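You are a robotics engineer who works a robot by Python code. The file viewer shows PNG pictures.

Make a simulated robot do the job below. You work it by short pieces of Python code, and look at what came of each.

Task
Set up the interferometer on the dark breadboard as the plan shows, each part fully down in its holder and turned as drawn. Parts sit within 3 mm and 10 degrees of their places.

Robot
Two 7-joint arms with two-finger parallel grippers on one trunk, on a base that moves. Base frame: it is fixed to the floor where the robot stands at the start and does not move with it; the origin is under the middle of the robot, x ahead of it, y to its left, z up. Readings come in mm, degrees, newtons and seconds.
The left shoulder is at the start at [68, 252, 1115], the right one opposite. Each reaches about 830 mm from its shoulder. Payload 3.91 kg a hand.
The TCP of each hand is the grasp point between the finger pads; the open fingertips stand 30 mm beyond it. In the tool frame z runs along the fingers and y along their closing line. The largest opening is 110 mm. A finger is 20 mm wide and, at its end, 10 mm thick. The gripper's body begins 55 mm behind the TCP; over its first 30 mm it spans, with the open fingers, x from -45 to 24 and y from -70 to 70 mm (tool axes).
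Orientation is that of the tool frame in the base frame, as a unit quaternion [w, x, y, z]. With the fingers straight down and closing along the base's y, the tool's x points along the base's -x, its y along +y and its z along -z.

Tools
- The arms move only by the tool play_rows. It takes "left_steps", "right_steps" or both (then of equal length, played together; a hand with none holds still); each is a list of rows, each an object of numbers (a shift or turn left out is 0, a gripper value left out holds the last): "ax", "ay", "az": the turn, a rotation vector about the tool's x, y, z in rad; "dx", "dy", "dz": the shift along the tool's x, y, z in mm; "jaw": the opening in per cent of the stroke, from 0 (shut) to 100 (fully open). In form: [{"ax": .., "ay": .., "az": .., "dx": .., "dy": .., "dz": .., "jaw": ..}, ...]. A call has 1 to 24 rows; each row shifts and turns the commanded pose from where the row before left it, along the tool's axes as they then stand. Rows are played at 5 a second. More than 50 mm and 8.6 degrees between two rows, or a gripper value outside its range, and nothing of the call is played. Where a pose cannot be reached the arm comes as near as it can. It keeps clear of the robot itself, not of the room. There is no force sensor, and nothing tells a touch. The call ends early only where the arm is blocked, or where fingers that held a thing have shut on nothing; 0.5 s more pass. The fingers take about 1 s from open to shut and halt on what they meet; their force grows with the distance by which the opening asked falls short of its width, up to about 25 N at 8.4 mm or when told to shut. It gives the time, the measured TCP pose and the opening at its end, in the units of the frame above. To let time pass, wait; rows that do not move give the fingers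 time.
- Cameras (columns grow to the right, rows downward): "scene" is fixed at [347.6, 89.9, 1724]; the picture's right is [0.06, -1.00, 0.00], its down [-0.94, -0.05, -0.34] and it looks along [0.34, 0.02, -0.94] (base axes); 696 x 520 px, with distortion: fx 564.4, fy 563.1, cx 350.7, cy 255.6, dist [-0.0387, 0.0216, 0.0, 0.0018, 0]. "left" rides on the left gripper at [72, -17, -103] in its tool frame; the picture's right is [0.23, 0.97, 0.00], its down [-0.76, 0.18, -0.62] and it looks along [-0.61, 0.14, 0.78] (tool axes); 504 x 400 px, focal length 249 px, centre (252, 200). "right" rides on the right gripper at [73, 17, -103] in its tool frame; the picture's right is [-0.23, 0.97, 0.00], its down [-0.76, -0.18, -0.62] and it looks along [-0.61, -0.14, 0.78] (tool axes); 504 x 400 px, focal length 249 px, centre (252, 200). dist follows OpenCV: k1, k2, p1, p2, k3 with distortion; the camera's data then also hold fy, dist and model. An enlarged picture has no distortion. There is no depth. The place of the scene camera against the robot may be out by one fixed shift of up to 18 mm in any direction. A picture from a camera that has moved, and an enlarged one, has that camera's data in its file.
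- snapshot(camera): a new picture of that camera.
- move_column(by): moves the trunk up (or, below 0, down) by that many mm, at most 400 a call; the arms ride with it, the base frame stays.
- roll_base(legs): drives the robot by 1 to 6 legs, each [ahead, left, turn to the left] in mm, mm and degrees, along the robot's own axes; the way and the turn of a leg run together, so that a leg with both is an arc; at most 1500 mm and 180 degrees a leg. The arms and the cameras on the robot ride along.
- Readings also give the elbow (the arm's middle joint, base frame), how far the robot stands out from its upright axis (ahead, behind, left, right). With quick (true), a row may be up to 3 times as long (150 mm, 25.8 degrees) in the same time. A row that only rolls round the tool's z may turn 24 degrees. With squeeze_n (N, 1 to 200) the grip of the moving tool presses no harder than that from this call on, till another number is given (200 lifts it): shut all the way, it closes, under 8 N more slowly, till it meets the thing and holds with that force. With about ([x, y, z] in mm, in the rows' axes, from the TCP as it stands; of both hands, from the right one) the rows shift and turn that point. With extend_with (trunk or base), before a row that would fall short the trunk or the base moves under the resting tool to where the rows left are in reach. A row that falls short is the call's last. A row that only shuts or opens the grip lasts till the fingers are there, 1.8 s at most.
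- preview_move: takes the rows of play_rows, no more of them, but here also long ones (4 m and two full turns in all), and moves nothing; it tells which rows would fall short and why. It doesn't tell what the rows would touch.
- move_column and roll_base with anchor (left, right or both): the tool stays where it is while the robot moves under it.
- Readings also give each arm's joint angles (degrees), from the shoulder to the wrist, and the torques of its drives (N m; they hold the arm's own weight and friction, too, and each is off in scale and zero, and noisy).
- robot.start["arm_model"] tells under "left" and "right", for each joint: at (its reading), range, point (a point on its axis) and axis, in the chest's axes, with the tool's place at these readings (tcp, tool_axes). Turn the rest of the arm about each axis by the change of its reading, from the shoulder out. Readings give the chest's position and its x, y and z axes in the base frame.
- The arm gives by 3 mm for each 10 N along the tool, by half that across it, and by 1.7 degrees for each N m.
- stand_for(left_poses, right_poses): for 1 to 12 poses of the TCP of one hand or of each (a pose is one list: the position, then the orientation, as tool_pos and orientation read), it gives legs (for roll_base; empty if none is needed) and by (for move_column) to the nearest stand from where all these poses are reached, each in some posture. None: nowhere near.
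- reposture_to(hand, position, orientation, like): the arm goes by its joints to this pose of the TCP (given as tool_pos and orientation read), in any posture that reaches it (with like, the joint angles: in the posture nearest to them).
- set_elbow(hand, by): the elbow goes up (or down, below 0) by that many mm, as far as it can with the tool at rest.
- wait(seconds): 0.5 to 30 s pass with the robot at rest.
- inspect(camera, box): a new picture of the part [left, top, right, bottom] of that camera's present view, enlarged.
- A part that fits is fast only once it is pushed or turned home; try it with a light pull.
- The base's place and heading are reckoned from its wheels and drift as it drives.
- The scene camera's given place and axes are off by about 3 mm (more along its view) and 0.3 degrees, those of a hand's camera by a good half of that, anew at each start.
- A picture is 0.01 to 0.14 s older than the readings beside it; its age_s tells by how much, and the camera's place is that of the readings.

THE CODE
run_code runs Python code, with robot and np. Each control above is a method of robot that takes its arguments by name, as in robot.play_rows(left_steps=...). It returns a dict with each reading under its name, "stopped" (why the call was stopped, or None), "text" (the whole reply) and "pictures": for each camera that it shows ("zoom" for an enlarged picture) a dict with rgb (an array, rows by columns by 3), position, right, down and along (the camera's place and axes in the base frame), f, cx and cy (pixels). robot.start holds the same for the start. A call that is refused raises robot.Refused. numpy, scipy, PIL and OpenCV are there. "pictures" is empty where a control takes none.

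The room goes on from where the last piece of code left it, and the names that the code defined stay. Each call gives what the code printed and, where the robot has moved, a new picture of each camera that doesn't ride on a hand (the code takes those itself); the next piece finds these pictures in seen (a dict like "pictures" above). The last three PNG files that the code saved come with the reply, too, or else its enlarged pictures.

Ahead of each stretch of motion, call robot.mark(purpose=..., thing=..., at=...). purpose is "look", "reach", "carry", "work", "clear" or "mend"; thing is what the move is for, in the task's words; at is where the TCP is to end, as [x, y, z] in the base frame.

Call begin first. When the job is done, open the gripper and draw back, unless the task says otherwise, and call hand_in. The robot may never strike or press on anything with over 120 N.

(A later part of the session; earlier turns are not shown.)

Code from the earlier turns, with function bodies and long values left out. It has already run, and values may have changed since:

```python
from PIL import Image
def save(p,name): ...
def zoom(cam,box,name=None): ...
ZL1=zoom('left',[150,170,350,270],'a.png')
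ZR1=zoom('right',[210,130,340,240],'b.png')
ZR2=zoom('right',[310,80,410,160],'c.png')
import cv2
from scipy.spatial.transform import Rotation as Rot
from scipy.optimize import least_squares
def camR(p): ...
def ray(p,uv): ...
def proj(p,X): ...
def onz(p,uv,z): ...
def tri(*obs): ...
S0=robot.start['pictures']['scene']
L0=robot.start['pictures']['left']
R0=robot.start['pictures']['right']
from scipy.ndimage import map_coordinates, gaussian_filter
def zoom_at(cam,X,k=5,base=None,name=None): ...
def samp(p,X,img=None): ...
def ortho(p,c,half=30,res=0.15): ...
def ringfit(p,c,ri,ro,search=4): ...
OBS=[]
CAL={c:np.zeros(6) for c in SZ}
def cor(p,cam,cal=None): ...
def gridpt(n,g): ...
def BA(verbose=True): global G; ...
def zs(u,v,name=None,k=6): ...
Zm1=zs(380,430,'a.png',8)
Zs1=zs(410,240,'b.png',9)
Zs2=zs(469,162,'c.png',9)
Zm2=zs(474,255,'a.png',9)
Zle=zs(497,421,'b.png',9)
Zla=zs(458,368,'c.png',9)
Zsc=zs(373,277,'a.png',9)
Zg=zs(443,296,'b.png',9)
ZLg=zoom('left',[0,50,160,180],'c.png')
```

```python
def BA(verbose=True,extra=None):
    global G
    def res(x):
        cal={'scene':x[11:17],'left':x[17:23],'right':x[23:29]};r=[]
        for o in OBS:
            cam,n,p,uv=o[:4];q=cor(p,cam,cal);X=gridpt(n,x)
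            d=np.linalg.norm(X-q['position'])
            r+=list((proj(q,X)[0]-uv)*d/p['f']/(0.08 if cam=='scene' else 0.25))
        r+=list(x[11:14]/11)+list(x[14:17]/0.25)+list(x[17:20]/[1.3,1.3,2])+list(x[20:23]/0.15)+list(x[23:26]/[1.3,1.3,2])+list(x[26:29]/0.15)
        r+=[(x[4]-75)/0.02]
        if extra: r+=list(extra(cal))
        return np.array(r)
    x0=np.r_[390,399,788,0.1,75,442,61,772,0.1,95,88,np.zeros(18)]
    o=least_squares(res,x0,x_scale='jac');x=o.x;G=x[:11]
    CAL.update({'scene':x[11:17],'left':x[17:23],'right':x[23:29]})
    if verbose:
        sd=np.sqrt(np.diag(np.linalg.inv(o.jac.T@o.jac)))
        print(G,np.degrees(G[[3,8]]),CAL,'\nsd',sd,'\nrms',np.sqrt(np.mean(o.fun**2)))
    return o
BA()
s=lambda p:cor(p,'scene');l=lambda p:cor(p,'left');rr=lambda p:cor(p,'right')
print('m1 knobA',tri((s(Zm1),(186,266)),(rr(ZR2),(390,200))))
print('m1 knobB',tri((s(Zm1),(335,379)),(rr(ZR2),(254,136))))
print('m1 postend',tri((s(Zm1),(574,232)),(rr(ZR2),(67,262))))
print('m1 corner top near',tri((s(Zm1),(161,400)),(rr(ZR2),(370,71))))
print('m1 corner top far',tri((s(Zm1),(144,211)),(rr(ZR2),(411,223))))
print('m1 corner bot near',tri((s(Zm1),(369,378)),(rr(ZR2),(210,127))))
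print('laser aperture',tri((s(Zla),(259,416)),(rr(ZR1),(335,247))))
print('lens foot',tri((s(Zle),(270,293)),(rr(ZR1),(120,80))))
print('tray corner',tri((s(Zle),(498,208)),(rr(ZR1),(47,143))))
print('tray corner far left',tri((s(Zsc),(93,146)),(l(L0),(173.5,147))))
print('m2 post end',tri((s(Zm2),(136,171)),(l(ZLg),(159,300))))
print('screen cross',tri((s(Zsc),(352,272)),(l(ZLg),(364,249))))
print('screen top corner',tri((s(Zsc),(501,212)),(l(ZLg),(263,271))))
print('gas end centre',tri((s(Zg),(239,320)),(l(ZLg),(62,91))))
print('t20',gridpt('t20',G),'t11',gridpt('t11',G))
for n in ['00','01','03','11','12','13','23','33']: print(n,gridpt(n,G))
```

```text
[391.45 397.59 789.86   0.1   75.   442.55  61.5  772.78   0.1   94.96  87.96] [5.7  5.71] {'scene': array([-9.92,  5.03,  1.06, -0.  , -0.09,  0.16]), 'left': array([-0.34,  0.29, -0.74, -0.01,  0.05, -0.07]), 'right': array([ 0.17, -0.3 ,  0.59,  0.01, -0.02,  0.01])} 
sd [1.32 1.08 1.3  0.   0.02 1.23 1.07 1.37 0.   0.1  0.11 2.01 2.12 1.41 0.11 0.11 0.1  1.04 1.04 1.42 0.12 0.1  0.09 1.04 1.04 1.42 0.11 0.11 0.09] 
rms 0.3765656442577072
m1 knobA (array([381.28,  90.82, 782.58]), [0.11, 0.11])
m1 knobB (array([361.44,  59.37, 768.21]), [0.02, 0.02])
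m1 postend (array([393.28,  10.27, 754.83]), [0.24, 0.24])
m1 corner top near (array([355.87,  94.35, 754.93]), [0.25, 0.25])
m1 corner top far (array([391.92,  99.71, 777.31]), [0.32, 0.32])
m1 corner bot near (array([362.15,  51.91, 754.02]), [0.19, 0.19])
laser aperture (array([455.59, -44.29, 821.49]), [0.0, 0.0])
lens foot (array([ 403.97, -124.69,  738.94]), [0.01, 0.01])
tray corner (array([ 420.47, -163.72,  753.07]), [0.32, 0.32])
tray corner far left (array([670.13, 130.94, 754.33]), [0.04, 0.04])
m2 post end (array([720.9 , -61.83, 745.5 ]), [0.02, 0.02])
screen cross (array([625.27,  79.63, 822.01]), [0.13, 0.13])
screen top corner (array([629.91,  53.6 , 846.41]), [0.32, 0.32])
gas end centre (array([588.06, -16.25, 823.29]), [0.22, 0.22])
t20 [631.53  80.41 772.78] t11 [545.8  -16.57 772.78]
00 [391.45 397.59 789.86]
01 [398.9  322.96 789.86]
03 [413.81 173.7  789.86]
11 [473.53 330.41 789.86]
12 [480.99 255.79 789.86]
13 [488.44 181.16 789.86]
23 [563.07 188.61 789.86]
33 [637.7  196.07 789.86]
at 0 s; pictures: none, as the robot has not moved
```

```python
# primitives: ('b',centre,half) ; ('c',centre,axis index,r,half length)
def prim_scale(pr):
    if pr[0]=='b': return np.array(pr[2],float)
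    h=np.full(3,float(pr[3]));h[pr[2]]=pr[4];return h
def prim_samples(pr,eye,step=1.5):
    c=np.array(pr[1],float);h=prim_scale(pr);out=[]
    if pr[0]=='b':
        for a in range(3):
            b,d=(a+1)%3,(a+2)%3
            if h[a]<2: continue
            n=max(2,int(2*h[a]/step))
            for sb in(-1,1):
                for sd in(-1,1):
                    if (h[b]<0.2 and sb<0) or (h[d]<0.2 and sd<0): continue
                    for t in np.linspace(-1+1.5/h[a],1-1.5/h[a],n):
                        u=np.zeros(3);u[a]=t;u[b]=sb;u[d]=sd;out.append((u,np.eye(3)[a]))
    else:
        a=pr[2];b,d=(a+1)%3,(a+2)%3;n=max(12,int(2*np.pi*pr[3]/step))
        for sa in(-1,1):
            for t in np.linspace(0,2*np.pi,n,endpoint=False):
                u=np.zeros(3);u[a]=sa;u[b]=np.cos(t);u[d]=np.sin(t);v=np.zeros(3);v[b]=-np.sin(t);v[d]=np.cos(t);out.append((u,v))
        e=(eye-c)/h;rho=np.hypot(e[b],e[d])
        if rho>1 and h[a]>1.5:
            t0=np.arctan2(e[d],e[b]);dt=np.arccos(1/rho)
            for t in(t0-dt,t0+dt):
                for w in np.linspace(-1+1/h[a],1-1/h[a],max(2,int(2*h[a]/step))):
                    u=np.zeros(3);u[a]=w;u[b]=np.cos(t);u[d]=np.sin(t);out.append((u,np.eye(3)[a]))
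    return np.array([o[0] for o in out]),np.array([o[1] for o in out])
def hidden(P,eye,pr,sh=0.15):
    c=np.array(pr[1],float);h=np.maximum(prim_scale(pr)-sh,1e-3);o=(P-c)/h;d=(eye-P)/h
    t0=np.zeros(len(P));t1=np.ones(len(P))
    axes=range(3) if pr[0]=='b' else [pr[2]]
    with np.errstate(all='ignore'):
        for a in axes:
            ta=(-1-o[:,a])/d[:,a];tb=(1-o[:,a])/d[:,a];t0=np.maximum(t0,np.minimum(ta,tb));t1=np.minimum(t1,np.maximum(ta,tb))
        if pr[0]=='c':
            ix=[(pr[2]+1)%3,(pr[2]+2)%3];A=(d[:,ix]**2).sum(1);B=(o[:,ix]*d[:,ix]).sum(1);C=(o[:,ix]**2).sum(1)-1
            D=B*B-A*C;sq=np.sqrt(np.maximum(D,0));t0=np.maximum(t0,(-B-sq)/A);t1=np.where(D>0,np.minimum(t1,(-B+sq)/A),-1)
    return t1>t0
def vis_samples(prims,T,p,occl=(),step=1.5):
    R,t=T;eye=R.T@(p['position']-t);I=[];U=[];V=[]
    for i,pr in enumerate(prims):
        u,v=prim_samples(pr,eye,step);P=np.array(pr[1])+u*prim_scale(pr);ok=np.ones(len(P),bool)
        for q in prims: ok&=~hidden(P,eye,q)
        W=P@R.T+t
        for (Ro,to),q in occl: ok&=~hidden((W-to)@Ro,Ro.T@(p['position']-to),q)
        uv=proj(p,W);H,Wd=p['rgb'].shape[:2];ok&=(uv[:,0]>4)&(uv[:,0]<Wd-4)&(uv[:,1]>4)&(uv[:,1]<H-4)
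        I+=[i]*int(ok.sum());U+=list(u[ok]);V+=list(v[ok])
    return np.array(I,int),np.array(U).reshape(-1,3),np.array(V).reshape(-1,3)
def wpts(prims,T,I,U):
    C=np.array([pr[1] for pr in prims],float);H=np.array([prim_scale(pr) for pr in prims])
    return (C[I]+U*H[I])@T[0].T+T[1]
def overlay(p,prims,T,occl=(),img=None,col=(0,255,0)):
    img=p['rgb'].copy() if img is None else img
    I,U,V=vis_samples(prims,T,p,occl,0.9)
    if len(I):
        for u,v in proj(p,wpts(prims,T,I,U)): cv2.circle(img,(int(round(u*16)),int(round(v*16))),12,col,-1,cv2.LINE_AA,4)
    return img
def poseof(q): return Rot.from_euler('ZYX',[q['yaw'],q.get('pitch',0),q.get('roll',0)],degrees=True).as_matrix()@q.get('R0',np.eye(3)),np.array([q['x'],q['y'],q['z']])
def fit(model,q,free,pics,occl=(),ranges=(2.5,1.5,1,0.7,0.5),pose=poseof,prior=5,verbose=True):
    q=dict(q);x00=np.array([q[k] for k in free],float)
    for rg in ranges:
        prims=model(q);T=pose(q);M=[]
        for ip,p in enumerate(pics):
            oc=p.get('occl',occl)
            I,U,V=vis_samples(prims,T,p,oc)
            if len(I)==0: continue
            W=wpts(prims,T,I,U);uv=proj(p,W);tv=proj(p,W+0.1*V@T[0].T)-uv;tv/=np.linalg.norm(tv,axis=1)[:,None]+1e-9;n=np.c_[-tv[:,1],tv[:,0]]
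            sc=p['f']/np.mean((W-p['position'])@camR(p)[2]);m=max(rg*sc,1.5);k=np.linspace(-m-1,m+1,41)
            S=uv[:,None,:]+n[:,None,:]*k[None,:,None];im=gaussian_filter(np.sqrt(p['rgb'].astype(float))*16,(0.9,0.9,0))
            g=sum(np.gradient(sum(map_coordinates(im[...,ch],[S[...,1]+a*tv[:,1:2],S[...,0]+a*tv[:,0:1]],order=1,mode='nearest') for a in(-1.5,0,1.5))/3,k,axis=1)**2 for ch in range(3))**.5
            j=(g*np.exp(-0.5*(k/m/1.2)**2)).argmax(1);gm=g[np.arange(len(j)),j];ok=(j>0)&(j<40)&(gm>2.5)
            M.append((p,I[ok],U[ok],(uv+n*k[j][:,None])[ok],n[ok],sc,np.minimum(gm[ok]/10,1)**.5))
        def res(x):
            qq={**q,**dict(zip(free,x))};pr=model(qq);T=pose(qq)
            return np.concatenate([((proj(p,wpts(pr,T,I,U))-tg)*n).sum(1)/sc*w for p,I,U,tg,n,sc,w in M if len(I)]+[(x-x00)/prior*0.25])
        o=least_squares(res,[q[k] for k in free],loss='cauchy',f_scale=max(0.2,rg/4));q.update(zip(free,o.x))
    if verbose: print({k:round(float(q[k]),2) for k in free},'med',round(float(np.median(abs(o.fun))),3),len(o.fun))
    return q
def post(q): return ('c',(0,0,q['pl']/2),2,q['pr'],q['pl']/2)
def m_laser(q): return [post(q),('c',(q['ox'],0,q['h']),0,q['r'],q['hl']),('c',(q['ox']+q['hl']+q['nl']/2,0,q['h']),0,q['nr'],q['nl']/2)]
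def m_lens(q): return [post(q),('c',(0,0,q['h']),0,q['r'],q['hl']),('c',(0,0,q['h']),0,q['ri'],q['hl']+0.01)]
def m_gas(q): return [post(q),('c',(q['hl']-q['t']/2,0,q['h']),0,q['r'],q['t']/2),('c',(-q['hl']+q['t']/2,0,q['h']),0,q['r'],q['t']/2),('c',(0,0,q['h']),0,q['rg'],q['hl']-q['t']),('c',(0,0,q['h']),0,q['ri'],q['hl']+.01)]
def m_box(q): return [post(q),('b',(q['ox'],0,q['h']),(q['hx'],q['hy'],q['hz']))]
def m_mirror(q): return m_box(q)+[('c',(q['ox']-q['hx']-q['kl']/2,sg*q['ky'],q['h']+sg*q['kz']),0,q['kr'],q['kl']/2) for sg in(-1,1)]+[('c',(q['ox']+q['hx']+q['mt']/2,0,q['h']),0,q['mr'],q['mt']/2)]
def sheet(imgs,name,cols=2):
    H=max(i.shape[0] for i in imgs);W=max(i.shape[1] for i in imgs);rows=-(-len(imgs)//cols);o=np.zeros((H*rows,W*min(cols,len(imgs)),3),'uint8')
    for k,i in enumerate(imgs): o[k//cols*H:k//cols*H+i.shape[0],k%cols*W:k%cols*W+i.shape[1]]=i
    Image.fromarray(o).save(name)
ZRla=zoom_at('right',[480,-58,800],5,R0);ZRle=zoom_at('right',[404,-125,790],5,R0);ZLg2=zoom_at('left',[600,-38,800],4,L0)
print(onz(s(Zla),(352,257),822),onz(s(Zle),(360,274),809),onz(s(Zg),(353,254),822))
Q={}
c=onz(s(Zla),(352,257),822)
Q['laser']=fit(m_laser,dict(x=c[0],y=c[1],z=754,yaw=152,pl=52,pr=6,ox=0,h=68,r=14,hl=22,nl=9,nr=7),['x','y','z','yaw','ox','h','r','hl','nl','nr','pr'],[s(Zla),rr(ZRla)])
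c=onz(s(Zle),(360,274),809)
Q['lens']=fit(m_lens,dict(x=c[0],y=c[1],z=741,yaw=125,pl=47,pr=6,h=68,r=22,hl=6,ri=14),['x','y','z','yaw','h','r','hl','ri','pr'],[s(Zle),rr(ZRle)])
c=onz(s(Zg),(353,254),822)
Q['gas']=fit(m_gas,dict(x=c[0],y=c[1],z=754,yaw=125,pl=52,pr=6,h=68,r=16,hl=25,t=8,rg=12,ri=8),['x','y','z','yaw','h','r','hl','ri','t','rg'],[s(Zg),l(ZLg2)])
sheet([overlay(p,m(Q[n]),poseof(Q[n])) for n,m,ps in(('laser',m_laser,[s(Zla),rr(ZRla)]),('lens',m_lens,[s(Zle),rr(ZRle)]),('gas',m_gas,[s(Zg),l(ZLg2)])) for p in ps],'a.png')
```

```text
[483.83 -60.65 822.  ] [ 403.6 -124.4  809. ] [601.75 -37.21 822.  ]
{'x': 481.63, 'y': -59.21, 'z': 754.37, 'yaw': 150.02, 'ox': -2.64, 'h': 66.86, 'r': 13.42, 'hl': 21.53, 'nl': 9.05, 'nr': 6.94, 'pr': 6.31} med 0.039 446
{'x': 403.78, 'y': -124.27, 'z': 740.35, 'yaw': 123.58, 'h': 66.92, 'r': 20.78, 'hl': 5.96, 'ri': 14.23, 'pr': 6.35} med 0.044 518
{'x': 602.07, 'y': -37.13, 'z': 752.31, 'yaw': 123.46, 'h': 69.33, 'r': 15.81, 'hl': 24.9, 'ri': 8.98, 't': 7.83, 'rg': 12.03} med 0.07 539
at 0 s; pictures: a.png
```

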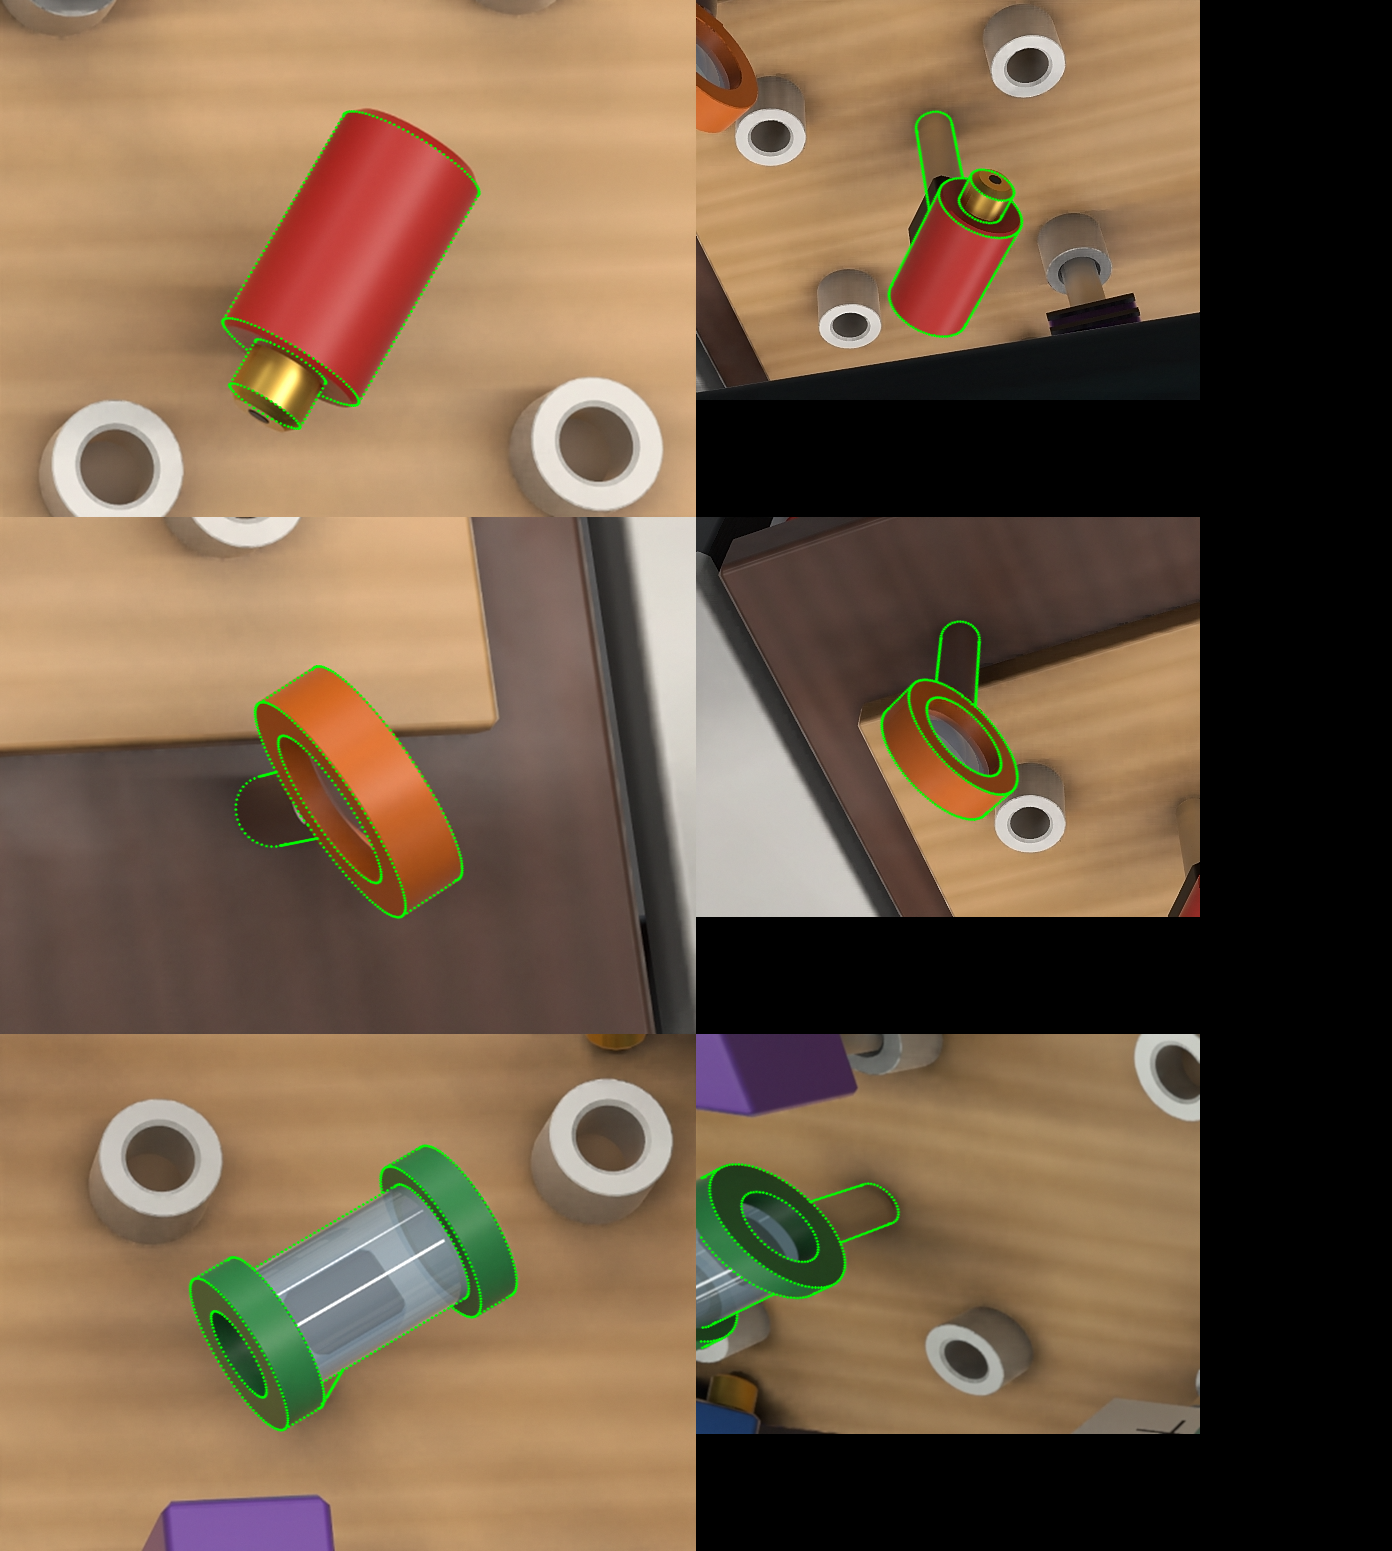

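```python
ZT=739.5
def frame(zv,xv):
    zv=np.array(zv,float);zv/=np.linalg.norm(zv);xv=np.array(xv,float);xv=xv-zv*(xv@zv);xv/=np.linalg.norm(xv);return np.c_[xv,np.cross(zv,xv),zv]
# mirror 1
a=np.array([355.87,94.35,754.93]);b=np.array([391.92,99.71,777.31]);c=np.array([362.15,51.91,754.02])
zv=a-c;xv=np.cross(zv,b-a);xv*=-np.sign(xv[2]);R1=frame(zv,xv);o=np.array([393.28,10.27,754.83])
print(R1,[(R1.T@(np.array(v)-o)) for v in(a,b,c,[381.28,90.82,782.58],[361.44,59.37,768.21])])
mq=dict(x=o[0],y=o[1],z=o[2],yaw=0,pitch=0,roll=0,R0=R1,pl=47,pr=6.35,ox=-5,h=68,hx=9,hy=21.5,hz=21.5,kl=12,kr=5.5,ky=-13.5,kz=13.5,mt=2,mr=16)
k=R1.T@(np.array([381.28,90.82,782.58])-o);mq['ky']=13.5*np.sign(k[1])
Q['m1']=fit(m_mirror,mq,['x','y','z','yaw','pitch','roll','ox','h','hx','hy','hz','kl','kr','ky','kz'],[s(Zm1),rr(ZR2)])
for n,Z,pts in(('s1',Zs1,[(373,98),(490,233),(348,334),(232,199)]),('s2',Zs2,[(338,84),(493,159),(412,295),(259,206)])):
    P=np.array([onz(s(Z),u,ZT+68+18) for u in pts]);print(n,P,np.linalg.norm(P-np.roll(P,1,0),axis=1));c=P.mean(0);d=P[0]-P[1]
    Q[n]=fit(m_box,dict(x=c[0],y=c[1],z=ZT,yaw=np.degrees(np.arctan2(d[1],d[0])),pl=50,pr=6.35,ox=0,h=68,hx=18,hy=18,hz=18),['x','y','yaw','hx','hy','hz'],[s(Z)])
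c=gridpt('t20',G)
def m_screen(q): return m_box(q)+[('b',(q['ox']+q['hx']+q['wt']/2,0,q['h']),(q['wt']/2,q['hy']-1,q['hz']-1))]
Q['screen']=fit(m_screen,dict(x=c[0],y=c[1],z=ZT+14,yaw=185.7,pl=50,pr=6.35,ox=0,h=68,hx=6,hy=27,hz=25,wt=0.5),['x','y','yaw','hx','hy','hz','ox'],[s(Zsc)])
sheet([overlay(p,m(Q[n]),poseof(Q[n])) for n,m,ps in(('m1',m_mirror,[s(Zm1),rr(ZR2)]),('s1',m_box,[s(Zs1)]),('s2',m_box,[s(Zs2)]),('screen',m_screen,[s(Zsc),l(ZLg)])) for p in ps],'a.png')
```

```text
[[ 0.51 -0.84 -0.15]
 [ 0.09 -0.11  0.99]
 [-0.85 -0.52  0.02]] [array([-11.41,  21.98,  88.63]), array([-11.41, -20.79,  89.13]), array([-11.41,  21.98,  45.72]), array([-22.21, -13.54,  82.01]), array([-23.16,  14.31,  53.5 ])]
{'x': 393.61, 'y': 10.94, 'z': 753.82, 'yaw': 0.21, 'pitch': 1.2, 'roll': -1.31, 'ox': -5.27, 'h': 66.89, 'hx': 7.7, 'hy': 21.67, 'hz': 21.63, 'kl': 13.31, 'kr': 5.15, 'ky': -14.03, 'kz': 13.87} med 0.085 687
s1 [[729.08  16.02 825.5 ]
 [702.57  -6.48 825.5 ]
 [680.83  19.91 825.5 ]
 [706.95  42.31 825.5 ]] [34.37 34.77 34.19 34.41]
{'x': 704.56, 'y': 18.04, 'yaw': 39.83, 'hx': 17.66, 'hy': 17.79, 'hz': 18.35} med 0.075 221
s2 [[ 892.05  -81.51  825.5 ]
 [ 876.39 -112.29  825.5 ]
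 [ 844.73  -95.4   825.5 ]
 [ 863.25  -65.27  825.5 ]] [33.07 34.53 35.89 35.37]
{'x': 867.29, 'y': -87.98, 'yaw': 61.44, 'hx': 17.69, 'hy': 18.78, 'hz': 18.43} med 0.072 259
{'x': 631.43, 'y': 80.17, 'yaw': 185.63, 'hx': 5.88, 'hy': 27.13, 'hz': 26.98, 'ox': -2.07} med 0.086 481
at 0 s; pictures: a.png
```

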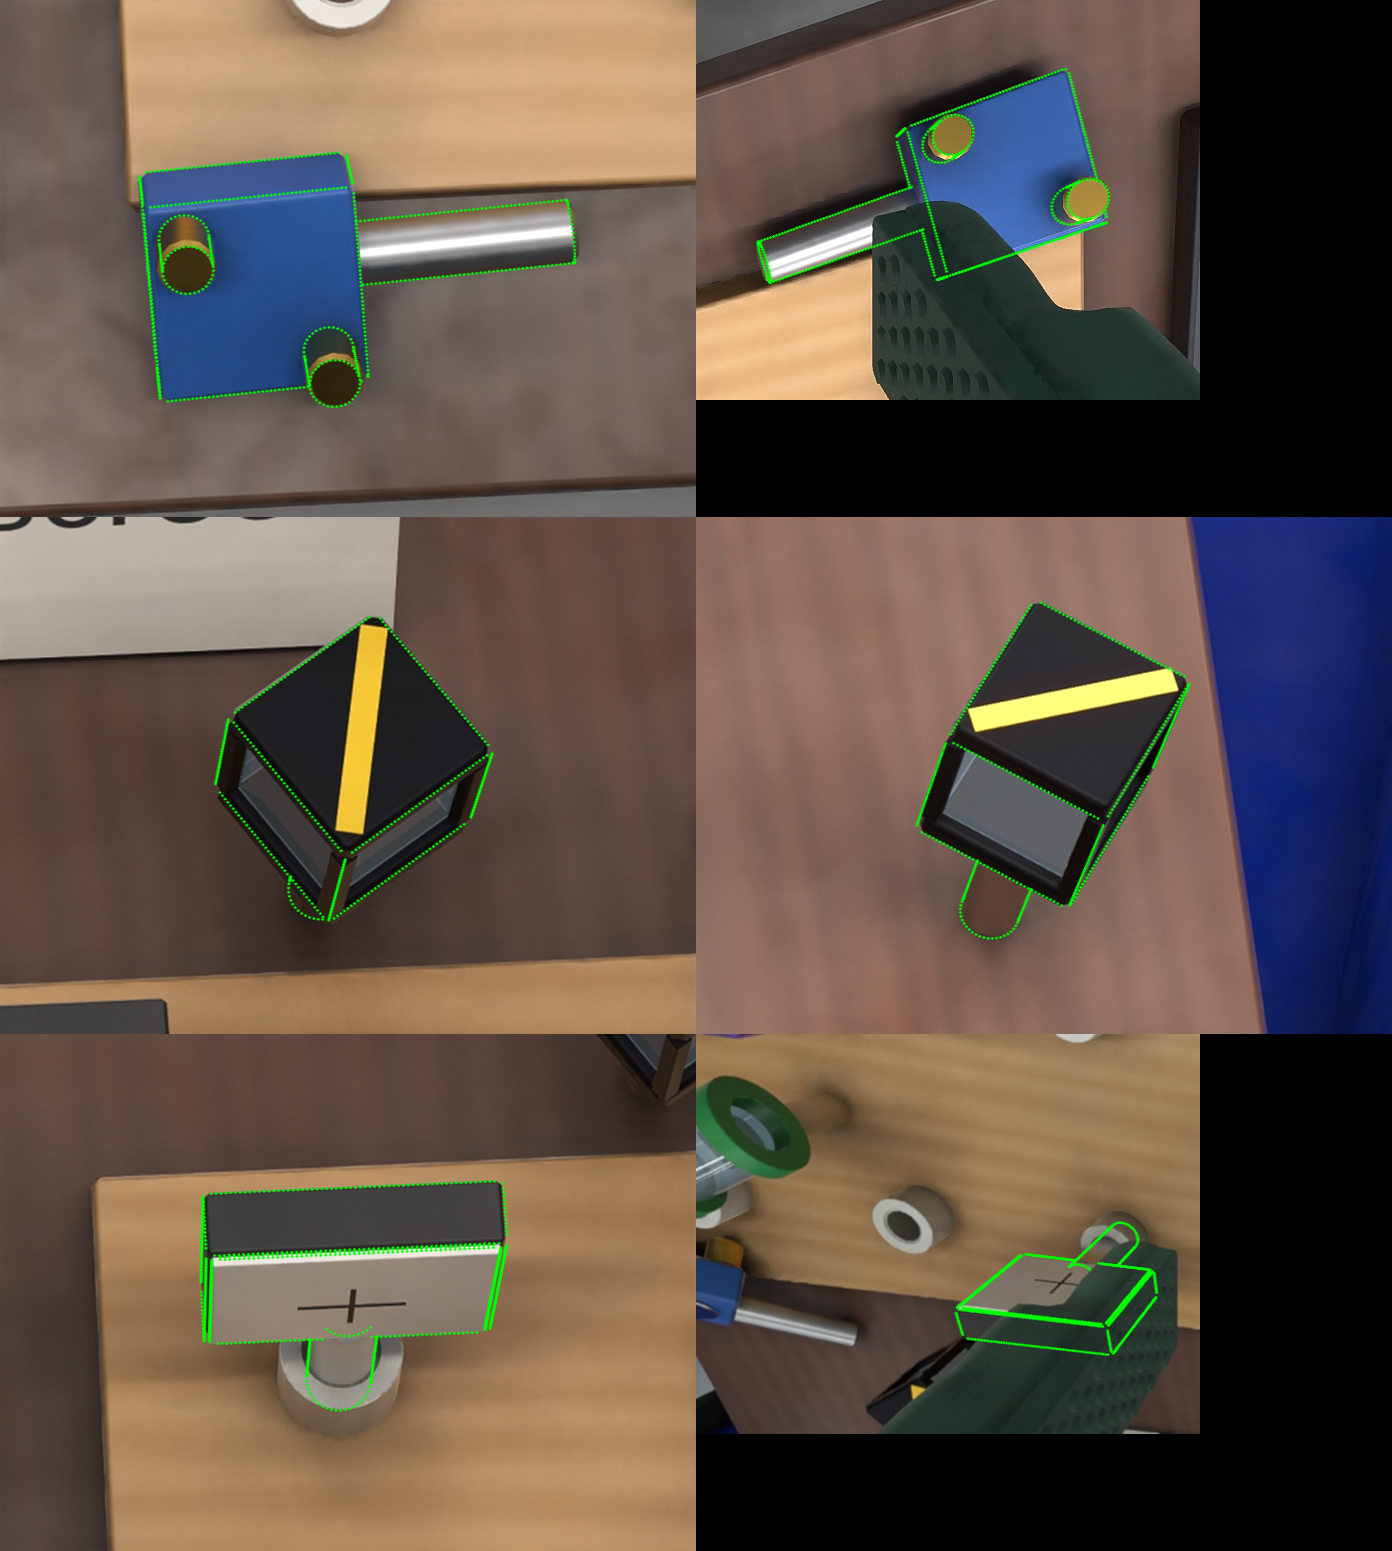

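```python
q=Q['m1'];fx=q['ox']+q['hx'];bx=q['ox']-q['hx'];zb=q['h']-21.8;zt=q['h']+21.8
def pnp(obs,R0,t0):
    def res(x):
        R=Rot.from_rotvec(x[:3]).as_matrix()@R0
        return np.concatenate([(proj(p,R@np.array(X)+x[3:])[0]-uv) for p,X,uv in obs])
    o=least_squares(res,np.r_[0,0,0,t0]);print('pnp',o.fun);return Rot.from_rotvec(o.x[:3]).as_matrix()@R0,o.x[3:]
p=s(Zm2);R0m=frame([-.3,-1,.3],[0,0,1]);print(R0m)
R2,t2=pnp([(p,(fx,-21.8,zb),(392,164)),(p,(fx,-21.8,zt),(584,212)),(p,(fx,21.8,zt),(483,303)),(p,(fx,21.8,zb),(287,253)),(p,(bx,21.8,zt),(483,374)),(p,(bx,21.8,zb),(287,320)),(p,(bx,-21.8,zt),(583,283)),(p,(0,0,0),(138,171)),(l(ZLg),(0,0,0),(159,300))],R0m,[721,-62,746])
Q['m2']=fit(m_mirror,{**q,'R0':R2,'x':t2[0],'y':t2[1],'z':t2[2],'yaw':0,'pitch':0,'roll':0},['x','y','z','yaw','pitch','roll','ox','hx','hy','hz','h','mt','mr','kl'],[s(Zm2),l(ZLg)])
for n in('m1','m2'): R,t=poseof(Q[n]);print(n,R,t,'body',R@[Q[n]['ox'],0,Q[n]['h']]+t)
Zp=zoom('scene',[140,60,440,260])
print('plan ring',tri((s(Zp),(333,369)),(l(ZL1),(212,192))))
print('plan screen legend',tri((s(Zp),(497,376)),(l(ZL1),(27,154))))
print('plan bottom right',onz(s(Zp),(637,403),ZT),'bottom left',onz(l(ZL1),(459,147),ZT))
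Zb=zoom('scene',[440,100,696,460])
sheet([overlay(p,m_mirror(Q['m2']),poseof(Q['m2'])) for p in[s(Zm2),l(ZLg)]]+[Zb['rgb']],'a.png')
```

```text
[[ 0.08 -0.96 -0.28]
 [ 0.26  0.29 -0.92]
 [ 0.96 -0.    0.28]]
pnp [-3.09  1.17  4.26  0.85  2.52  0.61 -3.92 -0.79  0.77 -0.39 -4.2   0.78  2.85 -1.5   1.55 -0.97  2.2  -0.77]
{'x': 721.92, 'y': -62.89, 'z': 743.99, 'yaw': -0.05, 'pitch': -1.82, 'roll': -1.45, 'ox': -4.74, 'hx': 8.23, 'hy': 20.79, 'hz': 21.39, 'h': 67.23, 'mt': 2.42, 'mr': 16.16, 'kl': 12.65} med 0.119 613
m1 [[ 0.5  -0.85 -0.15]
 [ 0.08 -0.13  0.99]
 [-0.86 -0.5   0.  ]] [393.61  10.94 753.82] body [380.97  76.67 758.49]
m2 [[ 0.65 -0.65 -0.39]
 [ 0.14  0.61 -0.78]
 [ 0.75  0.45  0.49]] [721.92 -62.89 743.99] body [ 692.66 -116.1   773.23]
plan ring (array([760.72, 247.13, 791.05]), [0.4, 0.4])
plan screen legend (array([767.39, 118.67, 777.6 ]), [0.22, 0.22])
plan bottom right [766.46   3.66 739.5 ] bottom left [719.79 425.85 739.5 ]
at 0 s; pictures: a.png
```

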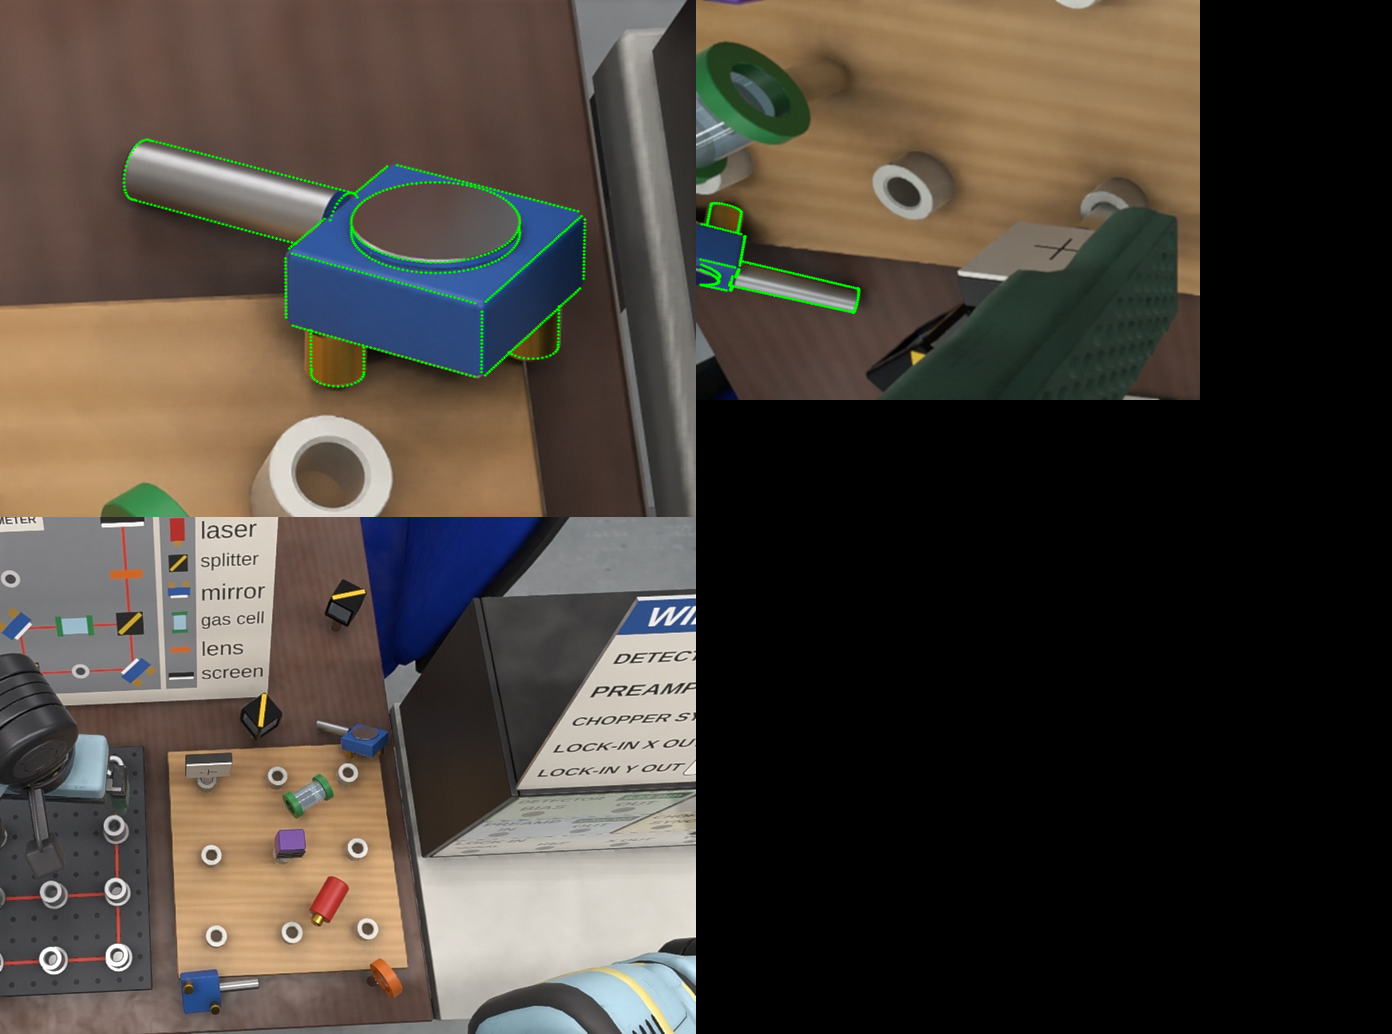

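```python
S=s(S0)
print('white table corner',tri((S,(530,449)),(rr(R0),(187,139))))
print('box near-left bottom',tri((S,(524,336)),(rr(R0),(226,223))))
for z in(740,):
    print(onz(S,(524,336),z),onz(S,(506,232),z))
for z in(900,950,1000,1050,1100,1150): print(z,onz(S,(590,293),z),onz(S,(565,156),z),'sign',onz(S,(672,154),z))
# plan plane
a=np.array([766.46,3.66,739.5]);b=np.array([719.79,425.85,739.5]);c=np.array([760.72,247.13,791.05]);n=np.cross(b-a,c-a);n/=np.linalg.norm(n);print(n)
for uv in[(423,69),(151,81)]:
    o,d=ray(S,uv);print(o+d*((a-o)@n)/(d@n))
print('table',[onz(S,u,ZT) for u in[(149,468),(528,450),(466,0),(181,0)]])
print('breadboard',[onz(S,u,ZT+12) for u in[(153,437),(333,429),(327,261)]])
print('purple',onz(S,(431,326),838),'meter',onz(S,(418,62),760))
def m_holder(q): return [('c',(0,0,-q['H']/2),2,q['r'],q['H']/2),('c',(0,0,-q['H']-q['t']/2),2,q['rf'],q['t']/2),('c',(0,0,0),2,q['ri'],0.01)]
pp=[cor(o[2],o[0]) for o in OBS if o[1]=='13'];c=gridpt('13',G)
qh=fit(m_holder,dict(x=c[0],y=c[1],z=c[2],yaw=0,H=36,r=12.4,t=3,rf=16,ri=8.05),['x','y','z','H','r','t','rf','ri'],pp)
sheet([overlay(p,m_holder(qh),poseof(qh)) for p in pp]+[[o[2] for o in OBS if o[1]=='12' and o[0]=='left'][0]['rgb']],'a.png')
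```

```text
white table corner (array([ 367.59, -200.21,  727.4 ]), [3.3, 3.3])
box near-left bottom (array([ 558.51, -193.43,  735.97]), [0.29, 0.29])
[ 557.64 -191.93  740.  ] [ 754.38 -167.83  740.  ]
900 [ 593.85 -247.85  900.  ] [ 828.91 -227.66  900.  ] sign [ 842.8  -406.96  900.  ]
950 [ 578.56 -226.7   950.  ] [ 799.31 -207.74  950.  ] sign [ 812.35 -376.13  950.  ]
1000 [ 563.27 -205.55 1000.  ] [ 769.71 -187.82 1000.  ] sign [ 781.91 -345.29 1000.  ]
1050 [ 547.98 -184.4  1050.  ] [ 740.11 -167.9  1050.  ] sign [ 751.46 -314.45 1050.  ]
1100 [ 532.69 -163.25 1100.  ] [ 710.51 -147.98 1100.  ] sign [ 721.01 -283.62 1100.  ]
1150 [ 517.39 -142.1  1150.  ] [ 680.91 -128.06 1150.  ] sign [ 690.57 -252.78 1150.  ]
[ 0.92  0.1  -0.38]
[ 885.14   23.59 1033.81]
[ 842.59  420.77 1037.09]
table [array([303.86, 432.45, 739.5 ]), array([ 366.18, -189.85,  739.5 ]), array([1309.37, -102.77,  739.5 ]), array([1279.5 ,  532.18,  739.5 ])]
breadboard [array([352.7 , 429.72, 751.5 ]), array([382.58, 133.43, 751.5 ]), array([675.35, 162.76, 751.5 ])]
purple [544.84 -15.47 838.  ] meter [1118.29    3.82  760.  ]
{'x': 488.39, 'y': 181.16, 'z': 789.84, 'H': 33.11, 'r': 12.32, 't': 3.25, 'rf': 15.44, 'ri': 8.0} med 0.062 771
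at 0 s; pictures: a.png
```

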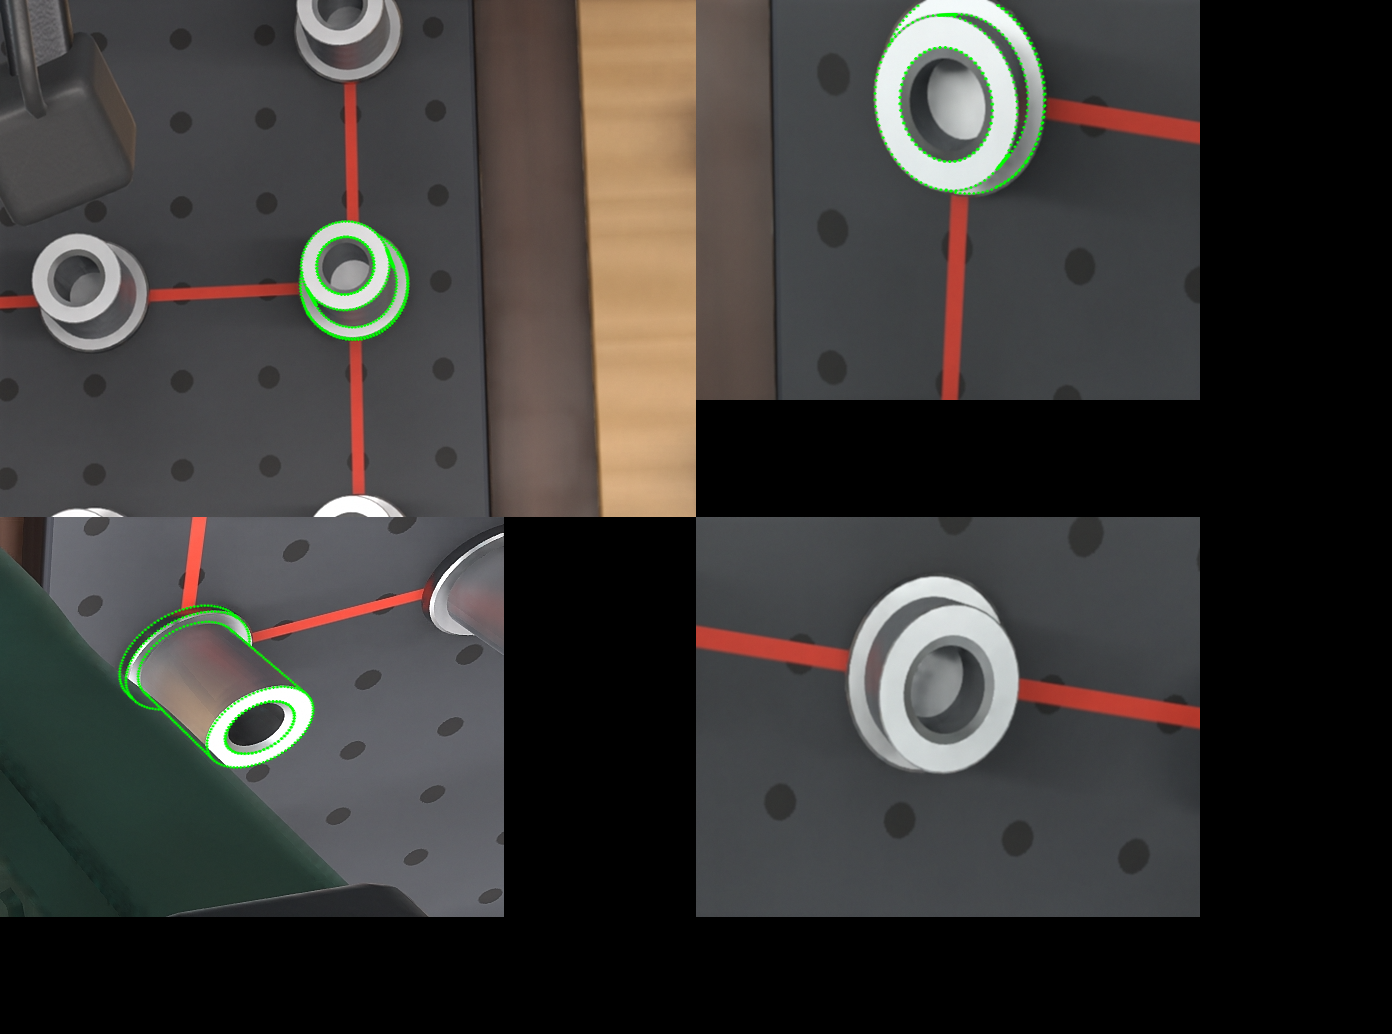

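```python
def quat(R): x,y,z,w=Rot.from_matrix(R).as_quat();return [float(w),float(x),float(y),float(z)]
def Rq(q): return Rot.from_quat([q[1],q[2],q[3],q[0]]).as_matrix()
Rz=lambda a:Rot.from_euler('z',a,degrees=True).as_matrix()
Ry=lambda a:Rot.from_euler('y',a,degrees=True).as_matrix()
Rx=lambda a:Rot.from_euler('x',a,degrees=True).as_matrix()
DOWN=np.diag([-1.,1,-1])
def tool(yaw,tilt=0): return Rz(yaw)@Ry(-tilt)@DOWN   # tilt>0: fingers point ahead
def P7(p,R): return [float(v) for v in p]+quat(R)
for hand in('left','right'):
  for nm,p,yaw in(('s2',[867,-88,815],-28.6),('s1',[704.6,18,815],39.8),('s1',[704.6,18,815],-50.2)):
    for tilt in(0,30,45,60):
        try: r=robot.stand_for(**{hand+'_poses':[P7(p,tool(yaw,tilt))]});print(hand,nm,yaw,tilt,r['text'].replace('\n',' | '))
        except Exception as e: print(e)
Zr=zoom('right',[250,0,504,200],'a.png');Zq=zoom('scene',[300,380,696,520],'b.png')
```

```text
left s2 -28.6 0 legs: [[150.0, 75.0, 0.0], [0.0, 0.0, -60.0]] | by: -100.0
left s2 -28.6 30 legs: [[75.0, -75.0, 0.0], [0.0, 0.0, -30.0]] | by: -200.0
left s2 -28.6 45 legs: [[75.0, -75.0, 0.0], [0.0, 0.0, -30.0]] | by: -100.0
left s2 -28.6 60 legs: [[75.0, -75.0, 0.0], [0.0, 0.0, -15.0]] | by: -200.0
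left s1 39.8 0 legs: [[75.0, -75.0, 0.0], [0.0, 0.0, -15.0]] | by: -100.0
left s1 39.8 30 legs: [[75.0, -75.0, 0.0]] | by: -200.0
left s1 39.8 45 legs: [[75.0, -75.0, 0.0]] | by: -100.0
left s1 39.8 60 legs: [[75.0, -75.0, 0.0]] | by: -100.0
left s1 -50.2 0 legs: [[75.0, -75.0, 0.0], [0.0, 0.0, -15.0]] | by: -100.0
left s1 -50.2 30 legs: [[75.0, 0.0, 0.0]] | by: -100.0
left s1 -50.2 45 legs: [[75.0, -75.0, 0.0]] | by: 0.0
left s1 -50.2 60 legs: [[75.0, 0.0, 0.0]] | by: 0.0
right s2 -28.6 0 legs: [[150.0, 75.0, 0.0], [0.0, 0.0, 30.0]] | by: -100.0
right s2 -28.6 30 legs: [[150.0, 75.0, 0.0], [0.0, 0.0, 15.0]] | by: -100.0
right s2 -28.6 45 legs: [[150.0, 75.0, 0.0], [0.0, 0.0, 15.0]] | by: 0.0
right s2 -28.6 60 legs: [[150.0, 75.0, 0.0]] | by: -200.0
right s1 39.8 0 legs: [[150.0, 75.0, 0.0]] | by: -100.0
right s1 39.8 30 legs: [[75.0, 75.0, 0.0]] | by: -100.0
right s1 39.8 45 legs: [[75.0, 75.0, 0.0]] | by: 0.0
right s1 39.8 60 legs: [[75.0, 0.0, 0.0]] | by: 0.0
right s1 -50.2 0 legs: [[150.0, 75.0, 0.0]] | by: -100.0
right s1 -50.2 30 legs: [[150.0, 75.0, 0.0]] | by: -100.0
right s1 -50.2 45 legs: [[150.0, 75.0, 0.0]] | by: -100.0
right s1 -50.2 60 legs: [[150.0, 75.0, 0.0]] | by: -100.0
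at 0 s; pictures: scene, a.png, b.png
```

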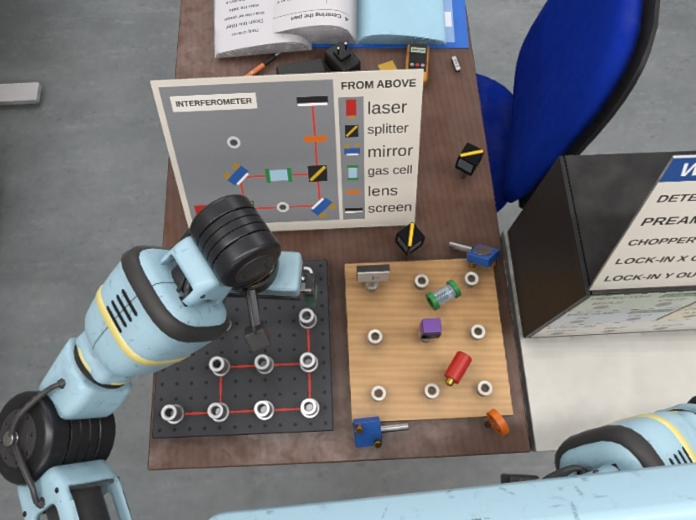

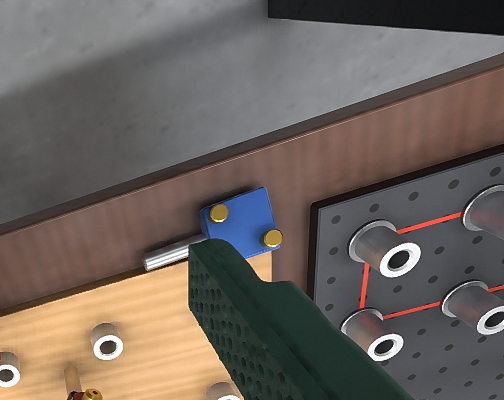

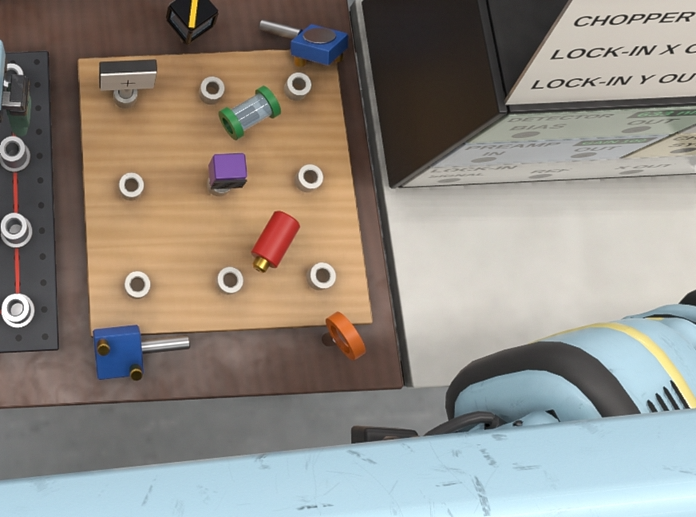

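```python
p=rr(Zr)
for z in(0,100,200,300,400,500,700,900): print(z,onz(p,(269,18),z),onz(p,(503,34),z),onz(p,(268,0),z))
Zleg=zoom('right',[90,30,270,170]);Ztop=zoom('right',[350,0,504,100]);ZLr=zoom('left',[330,0,504,300])
gam=lambda im,g=0.5:(255*(im/255.)**g).astype('uint8')
sheet([gam(Zleg['rgb'],.7),gam(Ztop['rgb'],.4),ZLr['rgb'],gam(R0['rgb'],.7)],'a.png')
for uv in[(222,59),(229,57),(240,57),(146,90)]: print(uv,onz(rr(R0),uv,0))
import inspect as ins
print([a for a in dir(robot) if not a.startswith('_')])
```

```text
0 [349.76 397.03   0.  ] [470.42 813.09   0.  ] [323.04 392.81   0.  ]
100 [337.8  356.03 100.  ] [447.6  734.66 100.  ] [313.48 352.2  100.  ]
200 [325.83 315.04 200.  ] [424.78 656.24 200.  ] [303.92 311.58 200.  ]
300 [313.87 274.04 300.  ] [401.96 577.81 300.  ] [294.36 270.96 300.  ]
400 [301.9  233.05 400.  ] [379.14 499.38 400.  ] [284.8  230.35 400.  ]
500 [289.94 192.05 500.  ] [356.33 420.96 500.  ] [275.24 189.73 500.  ]
700 [266.01 110.06 700.  ] [310.69 264.1  700.  ] [256.12 108.5  700.  ]
900 [242.08  28.07 900.  ] [265.05 107.25 900.  ] [237.    27.26 900.  ]
(222, 59) [ 367.58 -214.      0.  ]
(229, 57) [ 367.19 -185.24    0.  ]
(240, 57) [ 376.98 -143.3     0.  ]
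(146, 90) [ 405.15 -561.1     0.  ]
['Refused', 'start']
at 0 s; pictures: a.png
```

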